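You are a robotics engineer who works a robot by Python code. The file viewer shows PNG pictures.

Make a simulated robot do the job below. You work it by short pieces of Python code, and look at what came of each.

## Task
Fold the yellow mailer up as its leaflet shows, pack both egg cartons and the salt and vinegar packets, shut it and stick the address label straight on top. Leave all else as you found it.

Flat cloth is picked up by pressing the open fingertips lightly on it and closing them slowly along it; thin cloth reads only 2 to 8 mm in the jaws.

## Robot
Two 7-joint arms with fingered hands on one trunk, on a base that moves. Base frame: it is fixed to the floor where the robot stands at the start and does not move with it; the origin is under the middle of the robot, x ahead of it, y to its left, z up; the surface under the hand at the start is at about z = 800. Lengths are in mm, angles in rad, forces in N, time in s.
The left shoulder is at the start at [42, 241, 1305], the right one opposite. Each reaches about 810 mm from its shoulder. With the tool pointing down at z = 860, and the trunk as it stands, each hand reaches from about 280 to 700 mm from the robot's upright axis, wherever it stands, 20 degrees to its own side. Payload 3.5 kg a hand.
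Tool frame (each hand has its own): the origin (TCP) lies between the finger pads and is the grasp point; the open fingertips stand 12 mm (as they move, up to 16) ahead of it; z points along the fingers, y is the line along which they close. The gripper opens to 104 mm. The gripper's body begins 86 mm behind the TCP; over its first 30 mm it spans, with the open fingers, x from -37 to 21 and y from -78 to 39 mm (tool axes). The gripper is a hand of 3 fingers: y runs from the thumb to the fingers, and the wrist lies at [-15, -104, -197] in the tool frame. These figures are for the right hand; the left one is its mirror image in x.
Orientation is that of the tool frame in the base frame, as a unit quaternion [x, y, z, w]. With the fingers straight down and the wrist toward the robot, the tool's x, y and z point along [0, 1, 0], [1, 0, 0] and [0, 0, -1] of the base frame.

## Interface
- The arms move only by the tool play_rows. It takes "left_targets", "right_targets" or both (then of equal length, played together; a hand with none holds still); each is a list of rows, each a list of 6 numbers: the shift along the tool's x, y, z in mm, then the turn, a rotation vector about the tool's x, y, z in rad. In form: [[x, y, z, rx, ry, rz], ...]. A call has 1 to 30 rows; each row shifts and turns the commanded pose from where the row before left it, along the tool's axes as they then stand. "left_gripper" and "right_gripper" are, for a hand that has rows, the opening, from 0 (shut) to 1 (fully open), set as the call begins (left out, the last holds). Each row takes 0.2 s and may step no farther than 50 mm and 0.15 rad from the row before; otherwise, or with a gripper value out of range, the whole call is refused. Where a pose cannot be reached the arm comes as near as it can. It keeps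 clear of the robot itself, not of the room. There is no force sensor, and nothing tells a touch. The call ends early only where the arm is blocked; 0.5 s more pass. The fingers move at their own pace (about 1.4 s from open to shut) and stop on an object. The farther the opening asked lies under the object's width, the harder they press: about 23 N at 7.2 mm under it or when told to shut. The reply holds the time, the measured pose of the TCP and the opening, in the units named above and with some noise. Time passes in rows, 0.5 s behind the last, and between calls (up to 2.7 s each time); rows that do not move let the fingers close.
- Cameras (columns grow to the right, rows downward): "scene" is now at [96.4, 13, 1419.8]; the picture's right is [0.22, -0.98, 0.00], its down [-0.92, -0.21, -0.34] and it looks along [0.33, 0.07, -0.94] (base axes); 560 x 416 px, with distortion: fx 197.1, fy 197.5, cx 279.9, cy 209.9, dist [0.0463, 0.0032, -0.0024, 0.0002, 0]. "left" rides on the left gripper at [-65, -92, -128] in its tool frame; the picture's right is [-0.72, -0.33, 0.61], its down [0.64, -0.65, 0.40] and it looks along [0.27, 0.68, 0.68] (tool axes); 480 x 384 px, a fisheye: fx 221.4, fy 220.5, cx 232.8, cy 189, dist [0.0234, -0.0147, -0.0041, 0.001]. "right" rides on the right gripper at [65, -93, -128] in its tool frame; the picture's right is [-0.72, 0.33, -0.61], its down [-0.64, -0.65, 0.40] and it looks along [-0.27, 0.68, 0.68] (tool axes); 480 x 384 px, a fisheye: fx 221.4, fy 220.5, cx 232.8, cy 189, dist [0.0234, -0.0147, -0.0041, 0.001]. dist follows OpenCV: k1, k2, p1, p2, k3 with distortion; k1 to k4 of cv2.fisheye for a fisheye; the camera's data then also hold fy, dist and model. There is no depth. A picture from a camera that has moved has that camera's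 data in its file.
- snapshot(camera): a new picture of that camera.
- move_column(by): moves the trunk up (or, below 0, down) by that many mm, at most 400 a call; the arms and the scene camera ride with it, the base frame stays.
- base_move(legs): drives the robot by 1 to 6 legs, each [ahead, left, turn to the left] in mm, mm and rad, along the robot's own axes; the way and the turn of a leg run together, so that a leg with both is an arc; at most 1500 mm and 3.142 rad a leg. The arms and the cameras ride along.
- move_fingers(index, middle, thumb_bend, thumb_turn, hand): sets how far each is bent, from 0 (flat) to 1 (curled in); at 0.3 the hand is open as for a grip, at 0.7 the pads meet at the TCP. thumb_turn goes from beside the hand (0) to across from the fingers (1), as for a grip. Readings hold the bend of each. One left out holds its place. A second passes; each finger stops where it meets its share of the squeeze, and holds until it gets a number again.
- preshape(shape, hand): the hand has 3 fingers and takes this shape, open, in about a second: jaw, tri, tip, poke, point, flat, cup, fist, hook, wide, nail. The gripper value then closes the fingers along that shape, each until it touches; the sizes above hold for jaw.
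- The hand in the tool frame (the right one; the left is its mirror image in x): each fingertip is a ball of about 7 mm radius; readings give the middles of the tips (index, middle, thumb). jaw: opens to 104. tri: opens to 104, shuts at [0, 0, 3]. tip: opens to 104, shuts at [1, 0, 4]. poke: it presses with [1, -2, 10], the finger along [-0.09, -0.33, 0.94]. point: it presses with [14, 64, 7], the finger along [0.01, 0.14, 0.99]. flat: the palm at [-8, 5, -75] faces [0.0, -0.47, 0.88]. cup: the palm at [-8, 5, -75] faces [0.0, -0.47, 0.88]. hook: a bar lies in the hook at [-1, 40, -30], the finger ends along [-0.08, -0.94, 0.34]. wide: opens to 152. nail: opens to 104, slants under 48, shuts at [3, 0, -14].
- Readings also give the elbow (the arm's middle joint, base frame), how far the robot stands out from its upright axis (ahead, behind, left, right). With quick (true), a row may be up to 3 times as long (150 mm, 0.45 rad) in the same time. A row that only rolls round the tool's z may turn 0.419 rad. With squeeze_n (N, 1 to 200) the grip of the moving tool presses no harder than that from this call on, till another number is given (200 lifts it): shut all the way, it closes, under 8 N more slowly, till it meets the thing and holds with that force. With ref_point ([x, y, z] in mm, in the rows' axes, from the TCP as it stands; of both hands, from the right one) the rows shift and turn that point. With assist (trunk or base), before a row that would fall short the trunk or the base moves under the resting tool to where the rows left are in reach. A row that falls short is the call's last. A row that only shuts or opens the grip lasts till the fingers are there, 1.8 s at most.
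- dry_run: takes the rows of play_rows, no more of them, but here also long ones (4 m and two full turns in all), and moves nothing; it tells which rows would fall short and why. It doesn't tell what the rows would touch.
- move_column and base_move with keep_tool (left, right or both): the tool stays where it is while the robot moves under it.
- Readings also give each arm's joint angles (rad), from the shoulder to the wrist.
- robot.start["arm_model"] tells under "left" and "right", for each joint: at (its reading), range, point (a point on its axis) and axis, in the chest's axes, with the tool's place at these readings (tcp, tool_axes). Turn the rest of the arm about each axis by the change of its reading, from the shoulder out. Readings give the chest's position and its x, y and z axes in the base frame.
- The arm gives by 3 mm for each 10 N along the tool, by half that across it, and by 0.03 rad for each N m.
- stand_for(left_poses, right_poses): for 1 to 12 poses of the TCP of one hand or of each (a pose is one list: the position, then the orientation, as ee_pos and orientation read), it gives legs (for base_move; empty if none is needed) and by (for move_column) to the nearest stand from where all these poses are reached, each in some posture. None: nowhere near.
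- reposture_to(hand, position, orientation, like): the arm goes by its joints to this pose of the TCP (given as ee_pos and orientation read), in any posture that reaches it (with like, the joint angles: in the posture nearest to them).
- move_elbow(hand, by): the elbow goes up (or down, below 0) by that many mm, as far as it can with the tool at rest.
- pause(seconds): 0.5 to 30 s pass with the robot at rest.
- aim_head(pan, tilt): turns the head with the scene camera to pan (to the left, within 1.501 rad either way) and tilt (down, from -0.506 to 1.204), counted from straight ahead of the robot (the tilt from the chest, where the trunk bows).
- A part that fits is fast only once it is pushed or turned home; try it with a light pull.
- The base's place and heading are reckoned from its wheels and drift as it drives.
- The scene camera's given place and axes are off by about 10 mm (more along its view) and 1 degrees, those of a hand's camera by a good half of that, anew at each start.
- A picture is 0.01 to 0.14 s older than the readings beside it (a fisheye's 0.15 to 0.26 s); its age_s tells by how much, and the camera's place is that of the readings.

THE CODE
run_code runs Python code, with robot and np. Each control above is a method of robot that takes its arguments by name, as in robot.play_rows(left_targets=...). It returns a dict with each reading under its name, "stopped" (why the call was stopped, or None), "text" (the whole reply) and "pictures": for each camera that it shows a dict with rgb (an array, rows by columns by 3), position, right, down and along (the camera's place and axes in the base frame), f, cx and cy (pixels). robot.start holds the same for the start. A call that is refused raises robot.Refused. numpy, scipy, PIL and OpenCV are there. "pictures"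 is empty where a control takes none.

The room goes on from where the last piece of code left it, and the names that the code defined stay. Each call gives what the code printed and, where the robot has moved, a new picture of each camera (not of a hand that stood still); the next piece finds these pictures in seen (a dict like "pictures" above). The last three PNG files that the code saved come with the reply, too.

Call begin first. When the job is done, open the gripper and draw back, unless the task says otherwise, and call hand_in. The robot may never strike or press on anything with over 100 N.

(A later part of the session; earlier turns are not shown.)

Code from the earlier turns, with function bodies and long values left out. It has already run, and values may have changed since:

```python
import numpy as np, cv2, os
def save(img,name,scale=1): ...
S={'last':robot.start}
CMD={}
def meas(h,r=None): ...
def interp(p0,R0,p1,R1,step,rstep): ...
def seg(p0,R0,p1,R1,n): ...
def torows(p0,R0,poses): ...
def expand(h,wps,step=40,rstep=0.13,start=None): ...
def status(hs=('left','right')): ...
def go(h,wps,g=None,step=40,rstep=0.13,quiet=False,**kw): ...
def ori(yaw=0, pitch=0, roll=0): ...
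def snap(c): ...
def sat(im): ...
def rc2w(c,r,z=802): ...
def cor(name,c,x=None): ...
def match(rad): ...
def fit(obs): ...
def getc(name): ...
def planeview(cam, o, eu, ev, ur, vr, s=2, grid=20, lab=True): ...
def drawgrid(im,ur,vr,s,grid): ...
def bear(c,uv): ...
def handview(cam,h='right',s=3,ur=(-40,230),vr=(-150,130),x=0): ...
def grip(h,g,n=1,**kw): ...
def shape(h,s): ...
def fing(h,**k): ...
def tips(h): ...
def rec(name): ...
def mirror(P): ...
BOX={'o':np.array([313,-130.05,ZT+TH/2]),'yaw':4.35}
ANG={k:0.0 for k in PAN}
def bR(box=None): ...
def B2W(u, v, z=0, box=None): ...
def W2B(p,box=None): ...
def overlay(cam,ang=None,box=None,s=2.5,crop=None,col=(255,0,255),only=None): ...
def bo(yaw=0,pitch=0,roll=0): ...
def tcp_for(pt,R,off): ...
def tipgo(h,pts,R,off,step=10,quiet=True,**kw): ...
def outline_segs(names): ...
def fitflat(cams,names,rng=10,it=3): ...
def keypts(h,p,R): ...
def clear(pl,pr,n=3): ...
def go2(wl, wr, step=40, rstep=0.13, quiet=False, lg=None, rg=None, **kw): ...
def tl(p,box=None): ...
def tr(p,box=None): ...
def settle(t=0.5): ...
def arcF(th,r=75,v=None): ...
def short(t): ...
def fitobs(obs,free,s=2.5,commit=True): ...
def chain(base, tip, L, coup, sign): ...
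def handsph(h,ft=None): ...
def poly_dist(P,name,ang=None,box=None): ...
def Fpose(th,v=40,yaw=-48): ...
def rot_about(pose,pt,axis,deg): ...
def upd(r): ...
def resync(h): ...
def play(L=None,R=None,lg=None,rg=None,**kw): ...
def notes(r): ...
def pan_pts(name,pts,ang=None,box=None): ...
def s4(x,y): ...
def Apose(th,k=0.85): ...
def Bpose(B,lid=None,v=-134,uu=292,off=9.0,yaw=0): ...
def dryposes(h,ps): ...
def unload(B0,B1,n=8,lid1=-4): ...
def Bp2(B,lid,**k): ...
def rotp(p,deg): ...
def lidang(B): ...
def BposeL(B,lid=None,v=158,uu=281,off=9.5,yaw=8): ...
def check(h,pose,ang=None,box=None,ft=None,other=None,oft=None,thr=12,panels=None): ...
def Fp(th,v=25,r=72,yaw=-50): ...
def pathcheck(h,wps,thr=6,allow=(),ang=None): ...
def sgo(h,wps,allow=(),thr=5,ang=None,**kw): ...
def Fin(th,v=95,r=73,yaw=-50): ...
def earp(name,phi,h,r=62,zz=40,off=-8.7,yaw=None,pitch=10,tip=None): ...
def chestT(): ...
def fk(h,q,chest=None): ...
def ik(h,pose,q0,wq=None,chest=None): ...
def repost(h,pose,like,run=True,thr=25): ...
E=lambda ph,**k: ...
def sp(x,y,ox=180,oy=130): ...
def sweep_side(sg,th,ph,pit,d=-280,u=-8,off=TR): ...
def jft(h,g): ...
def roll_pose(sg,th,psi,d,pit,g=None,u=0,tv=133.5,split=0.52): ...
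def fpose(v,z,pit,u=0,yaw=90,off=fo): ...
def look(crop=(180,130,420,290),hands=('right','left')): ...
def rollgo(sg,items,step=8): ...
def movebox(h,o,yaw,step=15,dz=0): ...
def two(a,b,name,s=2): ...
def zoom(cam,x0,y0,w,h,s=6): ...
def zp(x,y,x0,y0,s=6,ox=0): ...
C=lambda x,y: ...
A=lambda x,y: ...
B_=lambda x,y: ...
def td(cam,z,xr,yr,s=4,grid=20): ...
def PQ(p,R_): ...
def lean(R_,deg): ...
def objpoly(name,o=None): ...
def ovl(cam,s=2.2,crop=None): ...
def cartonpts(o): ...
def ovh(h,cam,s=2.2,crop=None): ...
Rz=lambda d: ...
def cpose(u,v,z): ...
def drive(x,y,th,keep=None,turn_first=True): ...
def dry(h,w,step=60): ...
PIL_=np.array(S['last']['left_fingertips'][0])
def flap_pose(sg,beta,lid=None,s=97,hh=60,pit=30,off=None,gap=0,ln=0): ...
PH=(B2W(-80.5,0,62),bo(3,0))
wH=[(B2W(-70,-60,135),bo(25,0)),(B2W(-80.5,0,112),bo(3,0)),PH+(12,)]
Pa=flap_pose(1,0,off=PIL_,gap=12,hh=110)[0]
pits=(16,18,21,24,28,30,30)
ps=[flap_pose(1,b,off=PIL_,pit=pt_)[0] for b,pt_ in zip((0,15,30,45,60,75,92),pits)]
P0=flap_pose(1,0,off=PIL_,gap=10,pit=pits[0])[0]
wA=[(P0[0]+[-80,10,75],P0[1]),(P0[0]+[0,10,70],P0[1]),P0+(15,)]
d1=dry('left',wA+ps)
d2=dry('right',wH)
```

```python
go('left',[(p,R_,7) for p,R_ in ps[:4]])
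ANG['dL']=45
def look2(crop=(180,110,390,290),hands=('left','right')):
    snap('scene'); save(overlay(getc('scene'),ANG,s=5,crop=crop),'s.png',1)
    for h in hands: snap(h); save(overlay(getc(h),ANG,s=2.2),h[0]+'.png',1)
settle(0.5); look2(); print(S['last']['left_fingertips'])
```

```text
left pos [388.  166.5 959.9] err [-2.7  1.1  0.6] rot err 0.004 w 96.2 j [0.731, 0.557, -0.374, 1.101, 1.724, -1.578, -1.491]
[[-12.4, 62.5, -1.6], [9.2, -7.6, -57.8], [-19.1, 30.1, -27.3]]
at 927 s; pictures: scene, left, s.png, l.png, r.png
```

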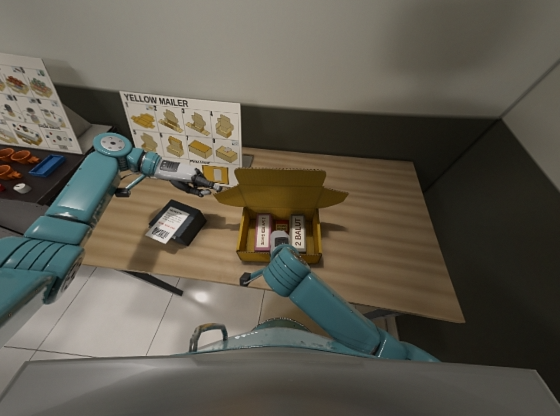

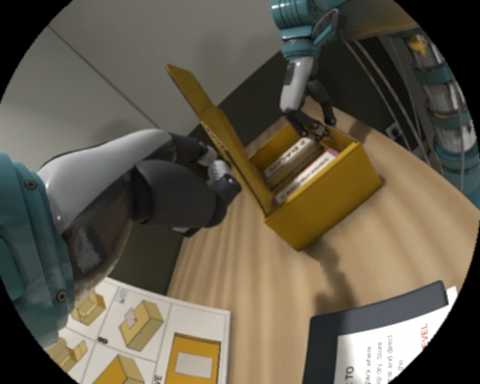

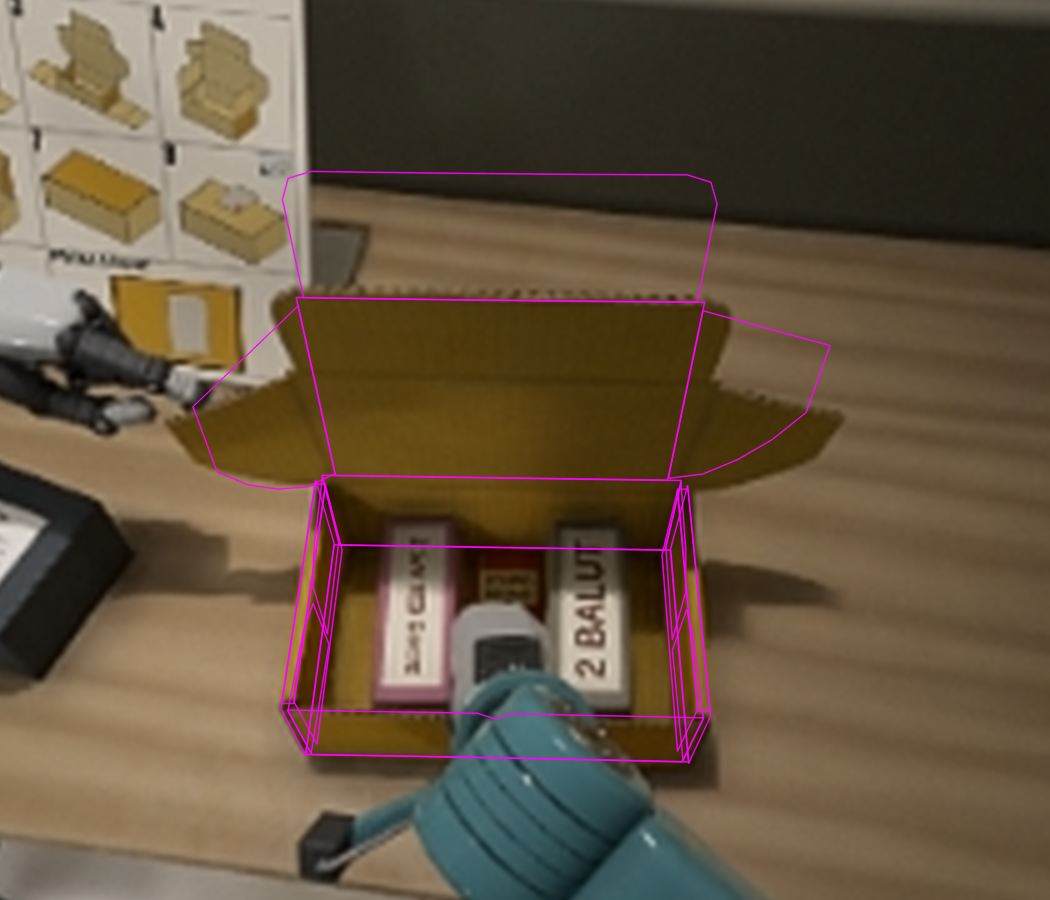

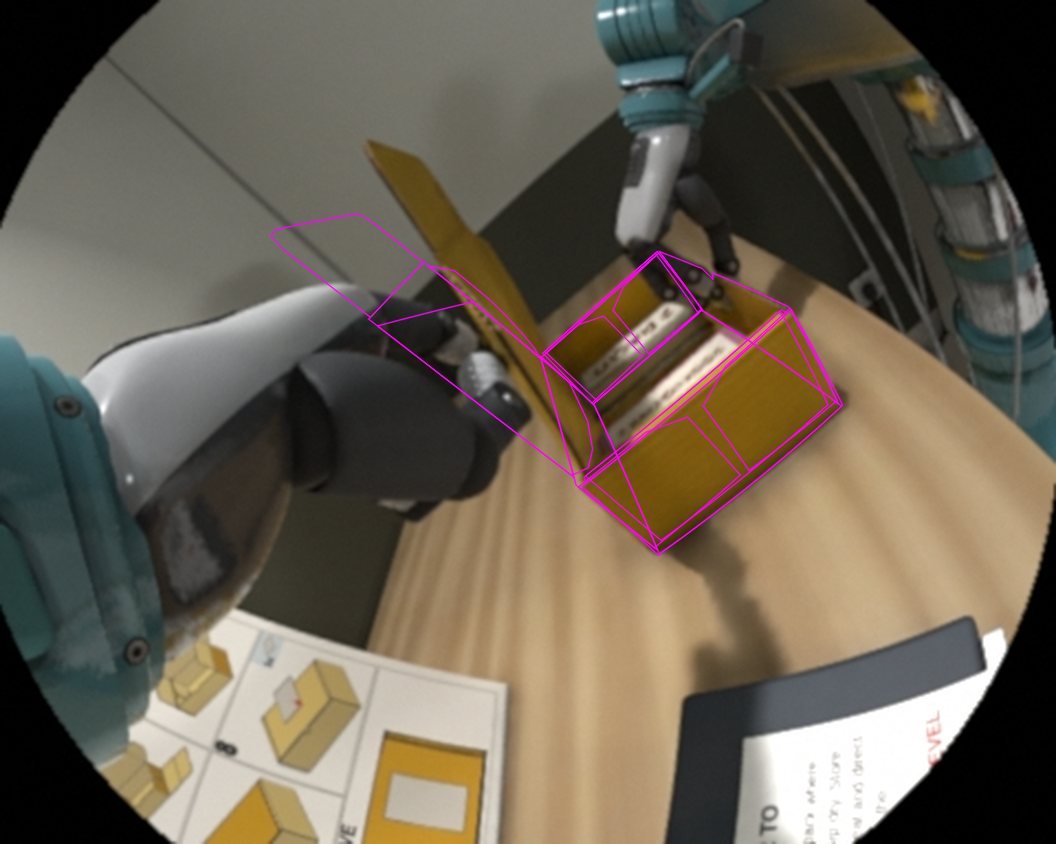

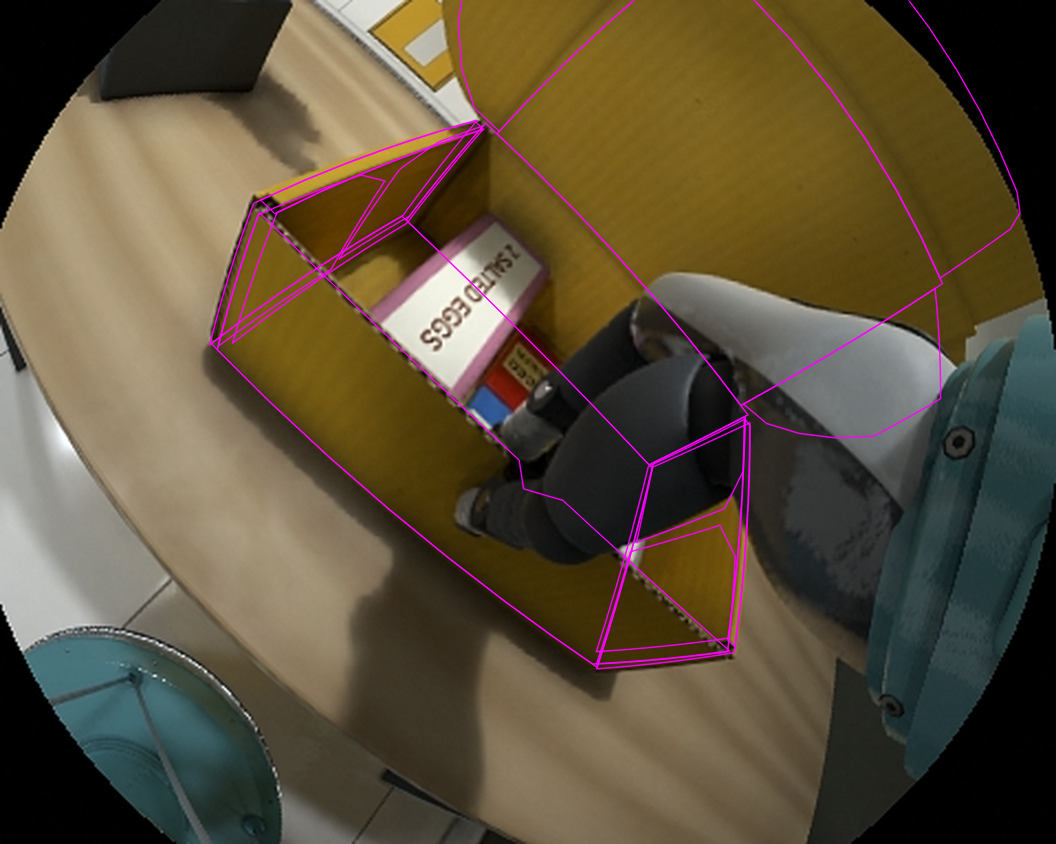

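```python
sc=getc('scene')
def sp5(x,y,ox=180,oy=110): return (x+ox*5,y+oy*5)
obs=[(sc,'dR',(285,-186),sp5(845,415),5),(sc,'dL',(285,186),sp5(166,418),5),(sc,'lid',(314,111),sp5(292,372),5),(sc,'lid',(314,-111),sp5(716,380),5),(sc,'dL',(230,186),sp5(218,472),5)]
ANG['B']=88
fitobs(obs,['lid','dL'])
t=tips('left')[0]; print(W2B(t))
o=pan_pts('dL',[(163,111,0),(164,111,0),(163,112,0),(163,111,1)],ANG)
print([np.dot(t-o[0],o[i]-o[0]) for i in (1,2,3)])
look2(hands=('left',))
```

```text
{'lid': 15.8, 'dL': 16.0} res [2.4 2.6 1.4 1.1 5.3]
[ 54.7 161.7 186.5]
[np.float64(104.77965785029046), np.float64(49.38502063380738), np.float64(-11.62137049272504)]
at 927 s; pictures: s.png, l.png
```

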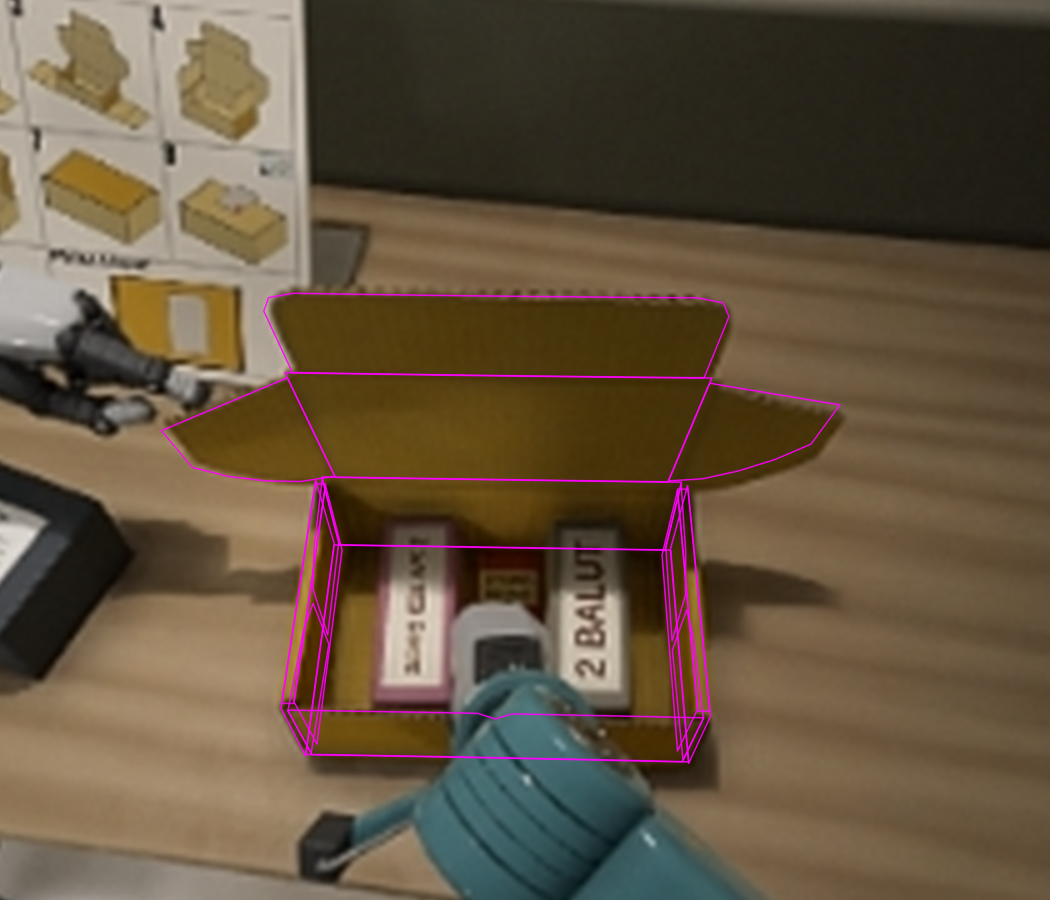

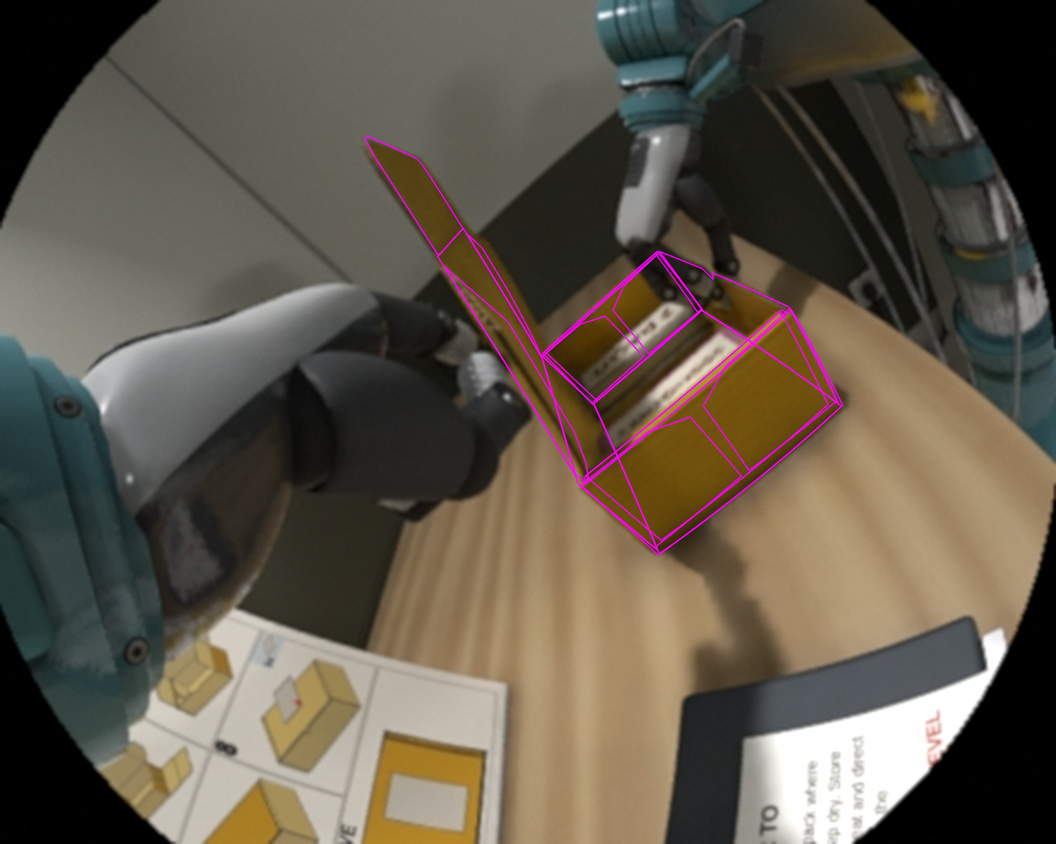

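```python
ANG.update(lid=0,dL=0,B=87.5)
go('left',[(p,R_,10) for p,R_ in ps[2::-1]]+[P0+(8,)])
seqf=[(0,0,14),(15,8,16),(30,14,19),(45,13,22),(60,9,26),(75,5,30),(85,2,30),(93,0,30)]
def flap_path(sg,off,seqf=seqf,s=73,hh=66): return [flap_pose(sg,b,lid=dl,s=s,hh=hh,pit=pt_,off=off)[0] for b,dl,pt_ in seqf]
PIL_=np.array([-13.0,62.5,-1.0])
ps=flap_path(1,PIL_)
P1=flap_pose(1,0,s=73,hh=66,off=PIL_,gap=9,pit=14)[0]
print(dry('left',[P1]+ps))
go('left',[P1+(10,)])
settle(0.5); look2(hands=()); import shutil; shutil.copy('s.png','s0.png')
go('left',[(p,R_,7) for p,R_ in ps[:4]])
ANG.update(dL=45,lid=13)
settle(0.5); look2(hands=('left',)); print(S['last']['left_fingertips'])
```

```text
left pos [442.1 179.4 963.1] err [-3.5  0.  -0.2] rot err 0.006 w 0.0 j [1.016, 0.449, -0.487, 0.714, 1.574, -1.62, -1.609]
ok
left pos [435.3 183.5 941.7] err [-2.3 -1.5  0.3] rot err 0.007 w 0.0 j [0.972, 0.456, -0.494, 0.737, 1.552, -1.592, -1.625]
left pos [362.3 170.2 924.5] err [-1.2  0.6 -0.8] rot err 0.005 w 0.0 j [0.616, 0.602, -0.391, 1.197, 1.728, -1.51, -1.511]
[[-14.1, 62.9, 0.1], [9.2, -7.6, -57.8], [-19.1, 30.1, -27.3]]
at 934 s; pictures: scene, left, s0.png, s.png, l.png
```

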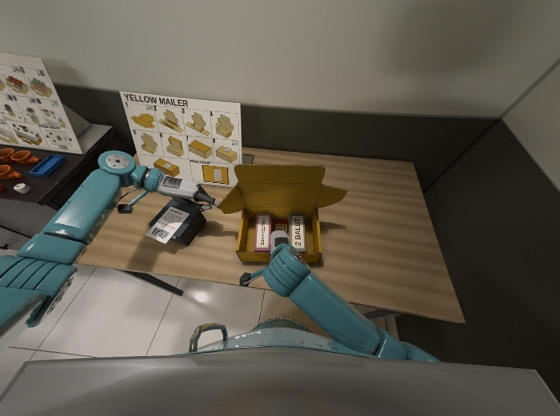

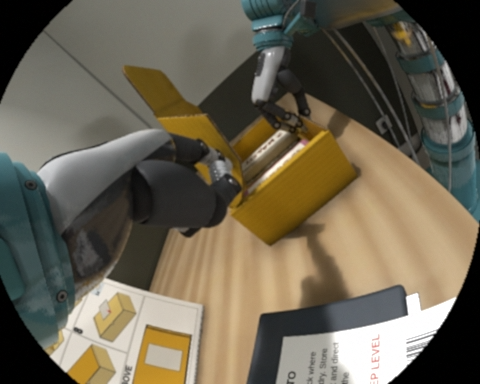

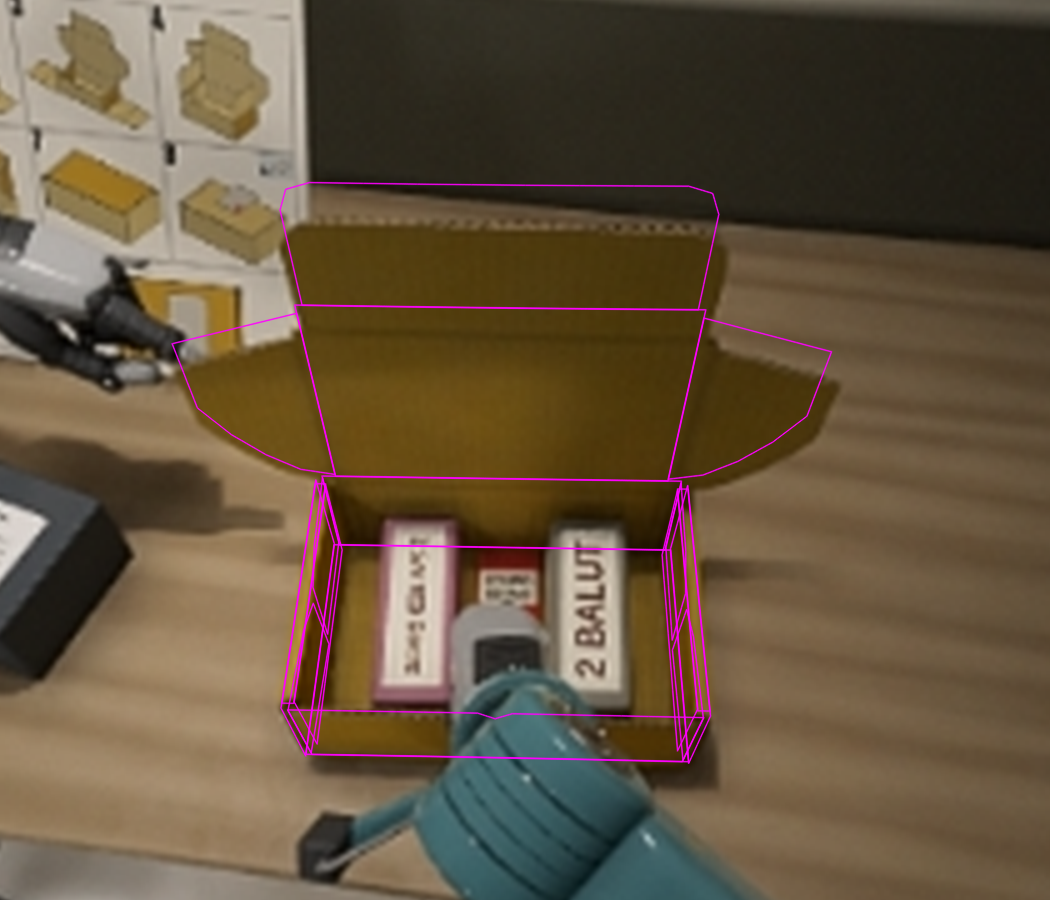

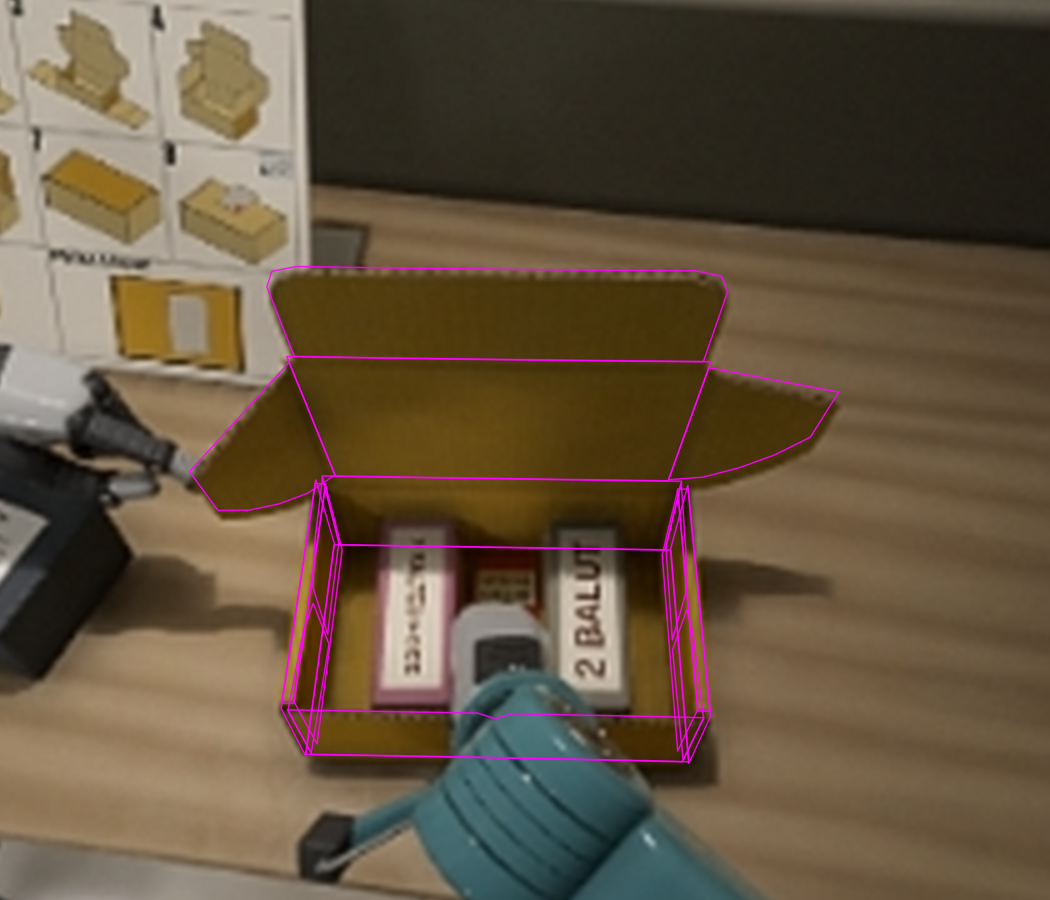

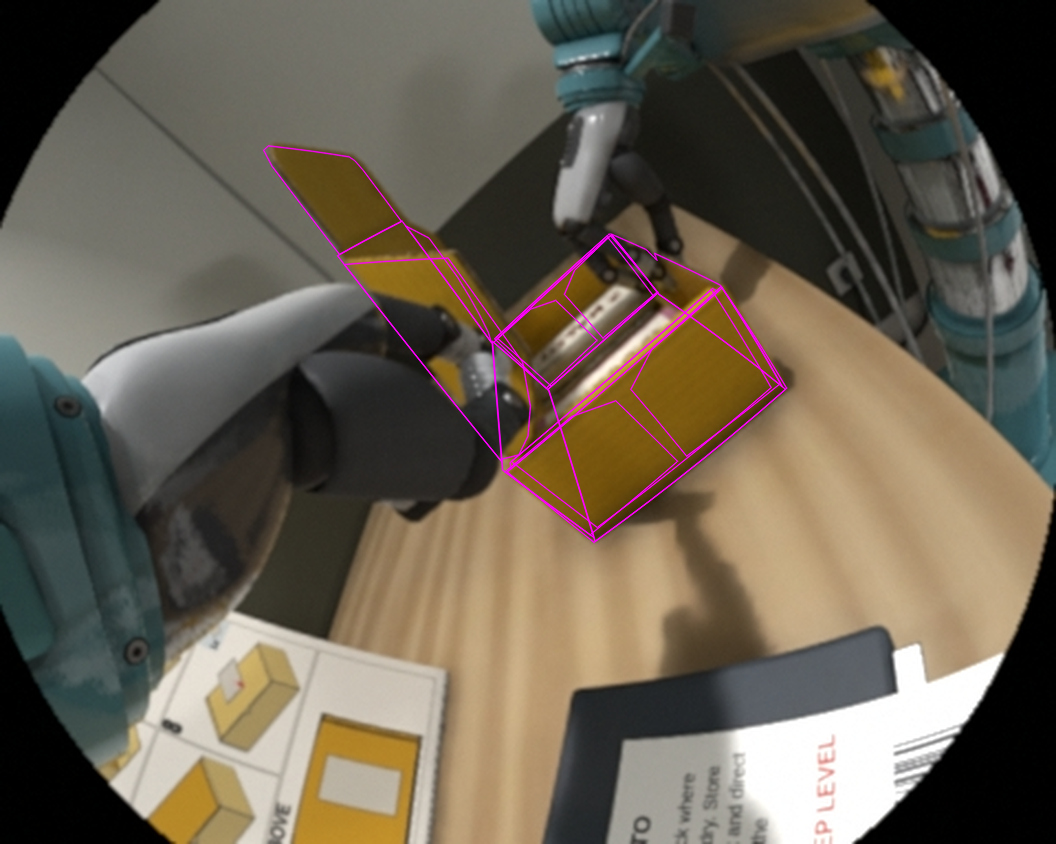

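```python
seq2=[(60,11,26),(75,8,30),(85,6.5,30),(93,6,30)]
ps2=flap_path(1,np.array([-14,63,0]),seq2,s=74,hh=63)
go('left',[(p,R_,7) for p,R_ in ps2])
ANG.update(dL=93,lid=6)
settle(0.5); look2(hands=('left','right')); print(S['last']['left_fingertips'])
```

```text
left pos [347.1 119.7 923.6] err [-2.4  0.4 -0.2] rot err 0.005 w 0.0 j [0.538, 0.529, -0.361, 1.244, 1.785, -1.466, -1.52]
[[-14.1, 64.5, -0.2], [9.2, -7.6, -57.8], [-19.1, 30.1, -27.3]]
at 937 s; pictures: scene, left, s.png, l.png, r.png
```

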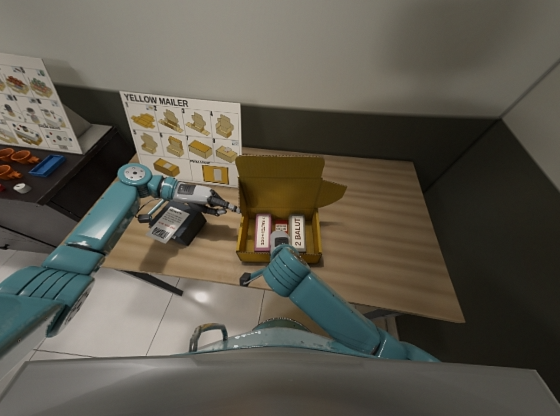

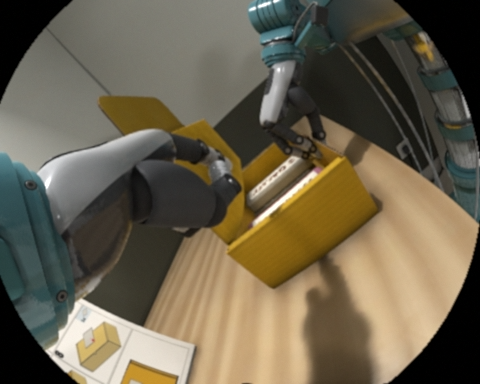

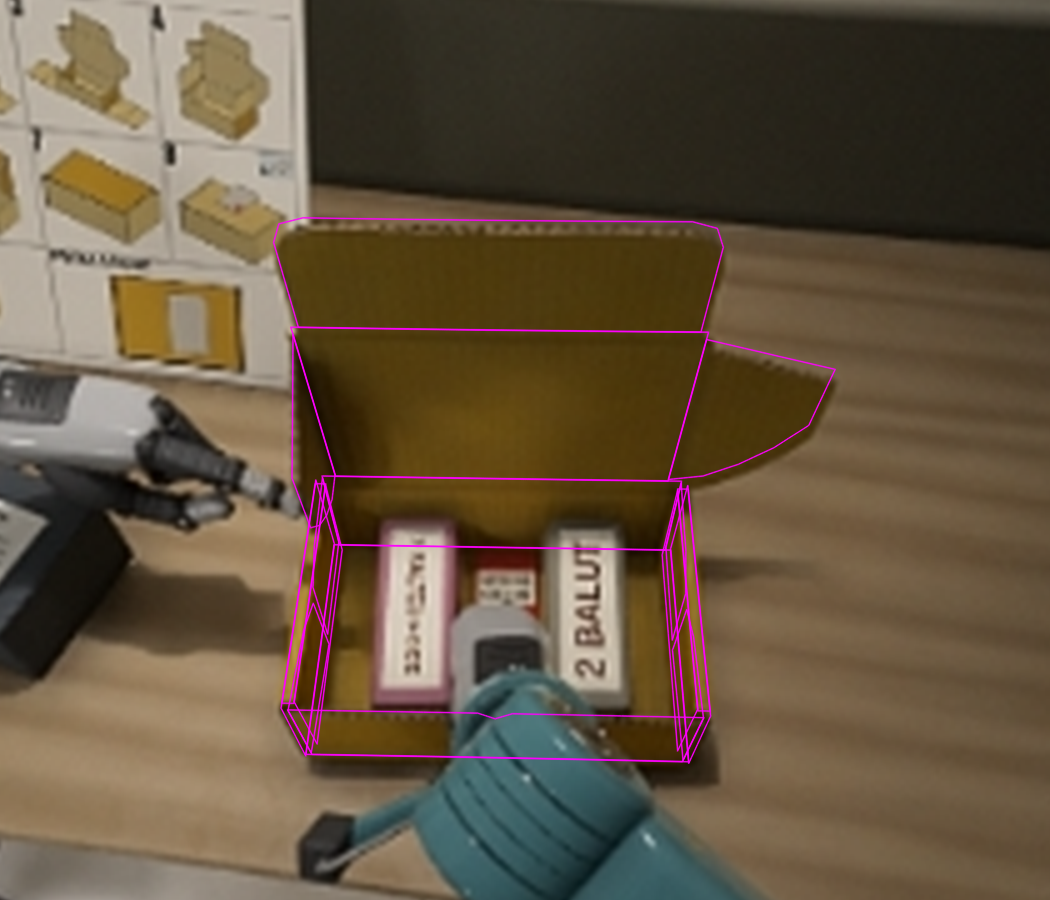

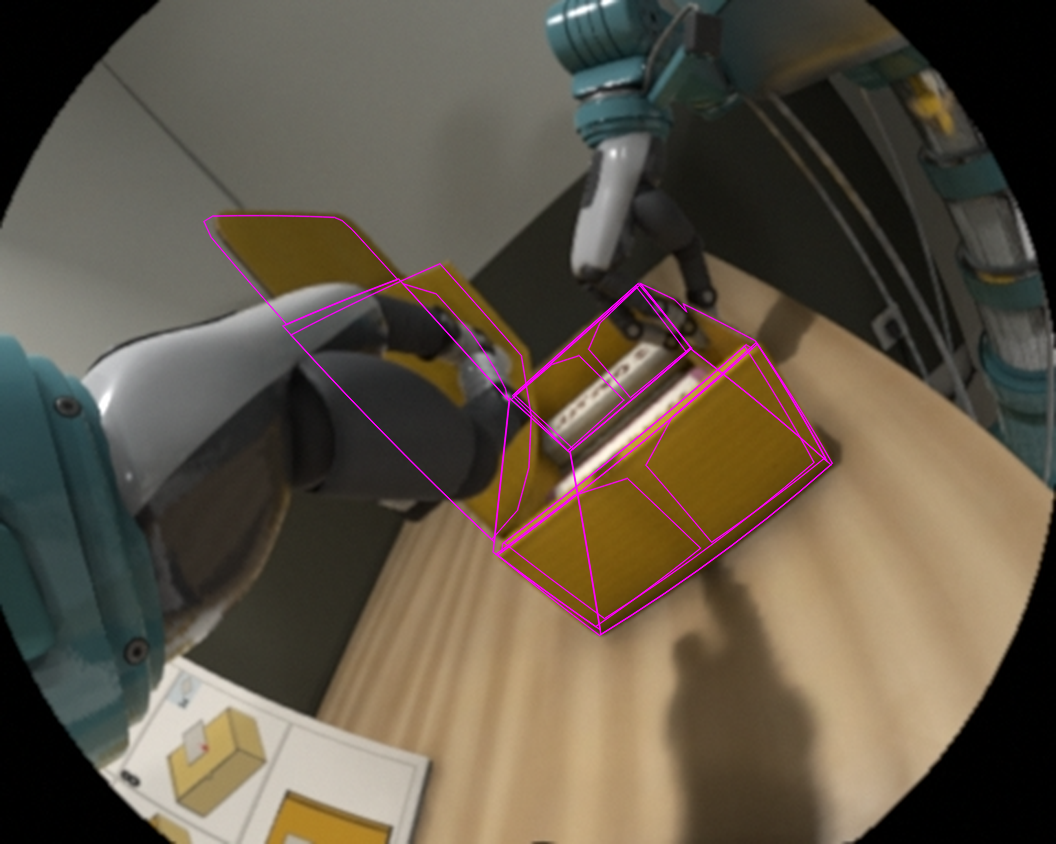

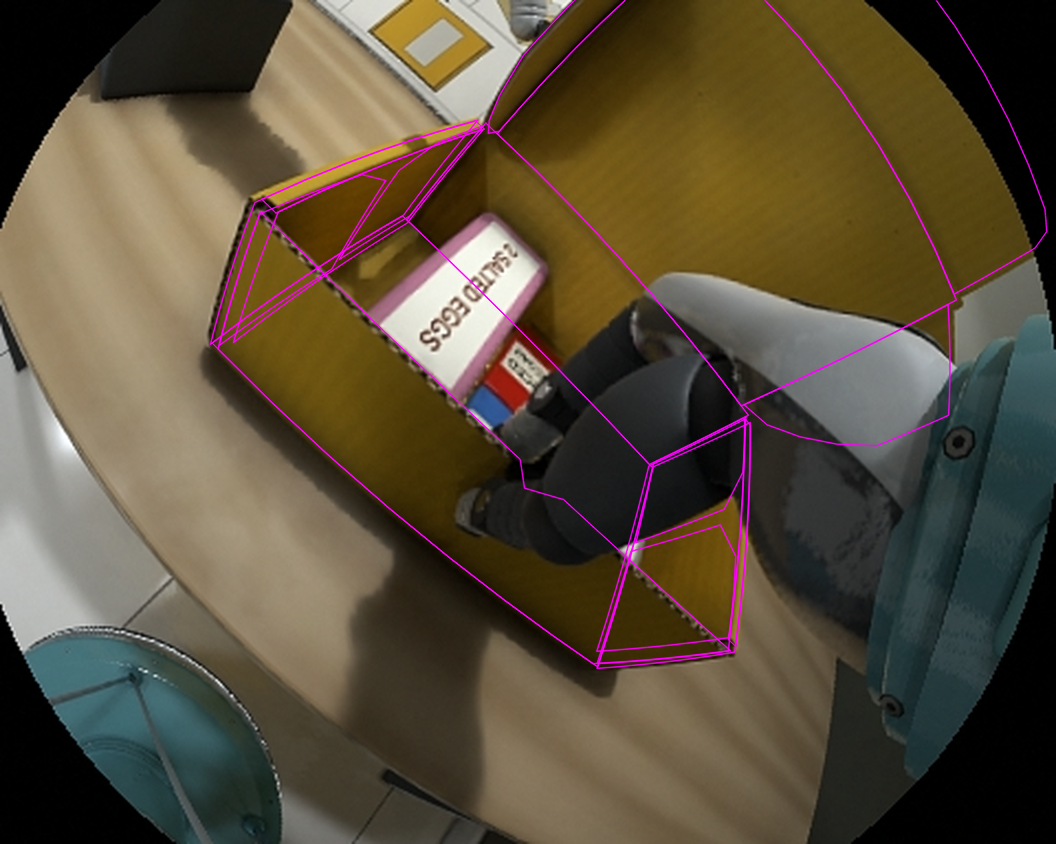

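```python
back=flap_path(1,np.array([-14,63,0]),[(80,6,30),(65,6,28),(50,6,24),(40,6,22)],s=74,hh=63)
go('left',[(p,R_,10) for p,R_ in back])
p,R_=CMD['left']
go('left',[(p+[5,25,25],R_,15),(B2W(-10,240,200),bo(-70,10))])
ANG['dL']=60
go('right',[(PH[0],PH[1],2)]); grip('right',0.3)
go('right',[(PH[0]+[0,0,55],PH[1],15),(B2W(-70,-70,150),bo(25,0)),(B2W(-30,-230,200),bo(65,10))])
shape('right','point'); shape('left','jaw'); grip('left',0.3); settle(1.0)
look2(hands=('left','right')); print(S['last']['right_fingertips'])
```

```text
left pos [376.7 169.9 933.4] err [-2.7 -1.4 -0.1] rot err 0.006 w 96.0 j [0.681, 0.574, -0.396, 1.119, 1.714, -1.543, -1.525]
left pos [ 309.   190.1 1000.4] err [-2.4  1.   0.4] rot err 0.007 w 96.0 j [0.349, 0.925, -0.258, 1.927, 1.569, -1.248, -0.791]
right pos [238.8 -48.4 862.4] err [0.8 1.6 0.4] rot err 0.007 w 0.1 j [0.119, 0.04, -0.923, 1.932, -0.428, -1.504, 0.838]
right pos [ 286.6 -280.1  999.7] err [ 0.9  0.5 -0.3] rot err 0.006 w 31.9 j [0.227, 0.942, -0.222, 2.105, 1.436, -1.141, -0.576]
[[14.3, 62.2, -0.1], [-8.6, -6.6, -56.8], [16.9, 31.1, -27.5]]
at 952 s; pictures: scene, right, left, s.png, l.png, r.png
```

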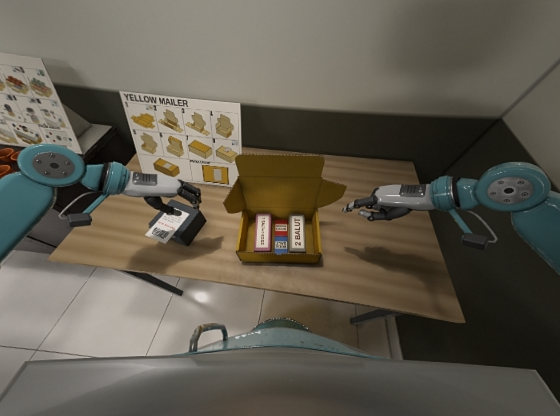

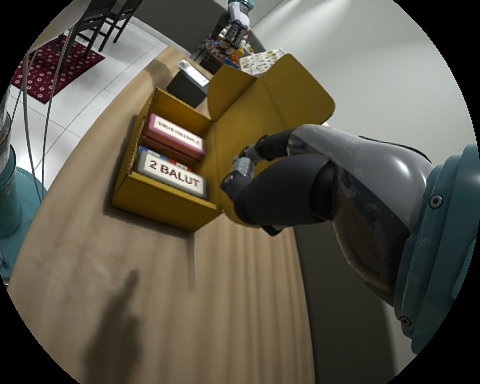

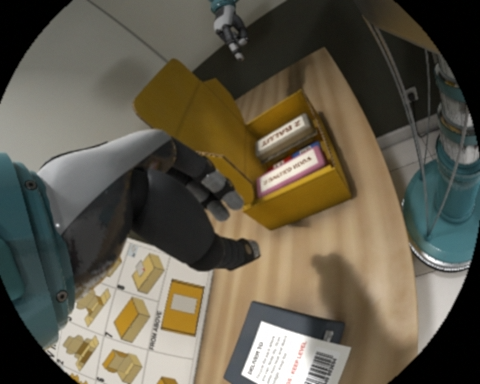

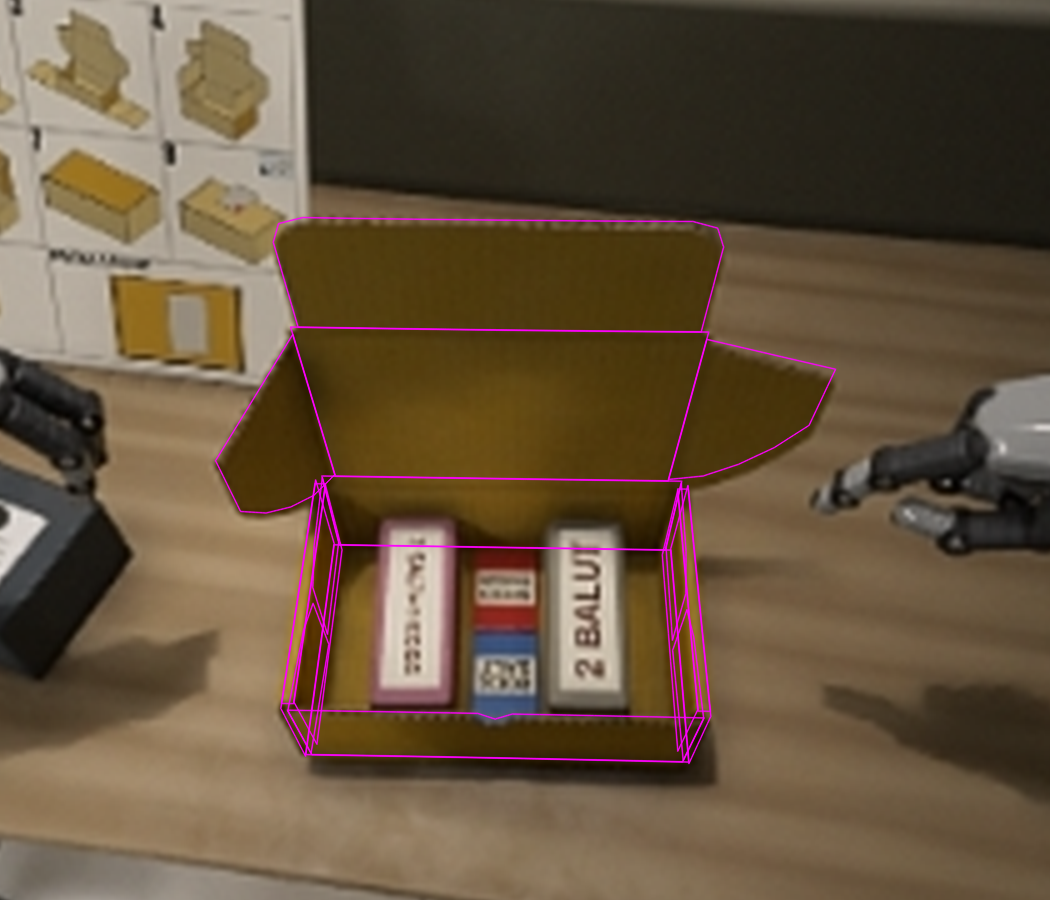

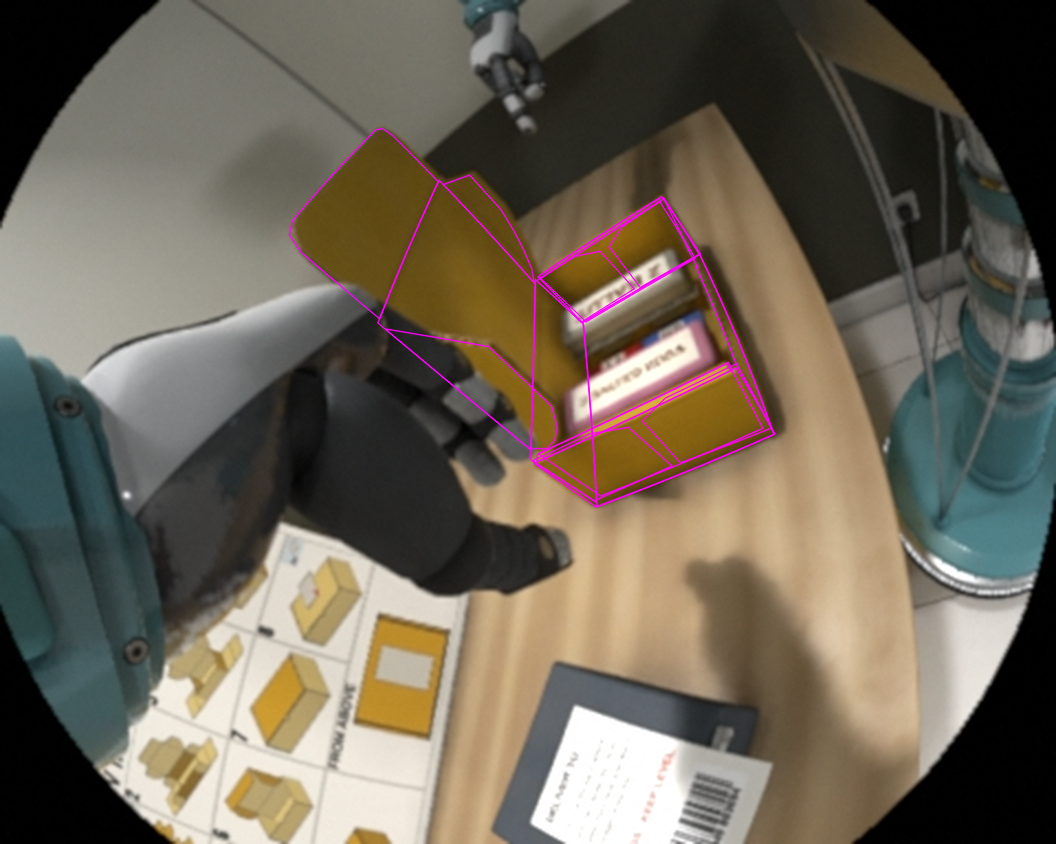

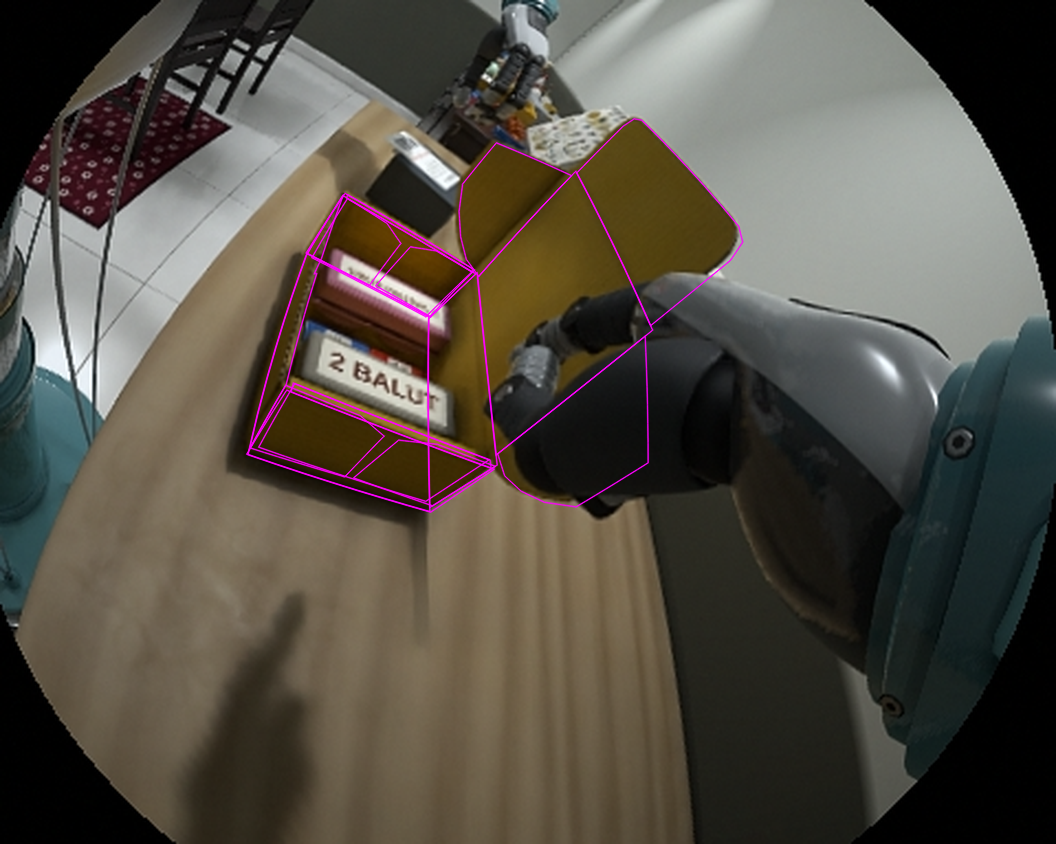

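```python
print(ANG,BOX)
status()
```

```text
{'base': 0.0, 'F': np.float64(88.59048453545921), 'B': 87.5, 'lid': 6, 'T': 0.0, 'eFL': 92, 'eBL': 91, 'SL': 90, 'bL': 90, 'IL': 90, 'dL': 60, 'eFR': 91, 'eBR': 91, 'SR': 90, 'bR': 90, 'IR': 90, 'dR': 0.0, 'tilt': 0} {'o': array([318.5, -51. , 801.4]), 'yaw': -0.7}
left pos [309.5 189.9 999.9] err [-1.9  0.8 -0.1] rot err 0.004 w 31.2 j [0.353, 0.922, -0.26, 1.923, 1.573, -1.251, -0.792]
right pos [ 286.5 -280.1  999.6] err [ 0.8  0.5 -0.4] rot err 0.011 w 96.2 j [0.227, 0.941, -0.222, 2.105, 1.436, -1.141, -0.576]
at 952 s; pictures: none, as the robot has not moved
```

```python
look2()
```

```text
at 952 s; pictures: s.png, l.png, r.png
```

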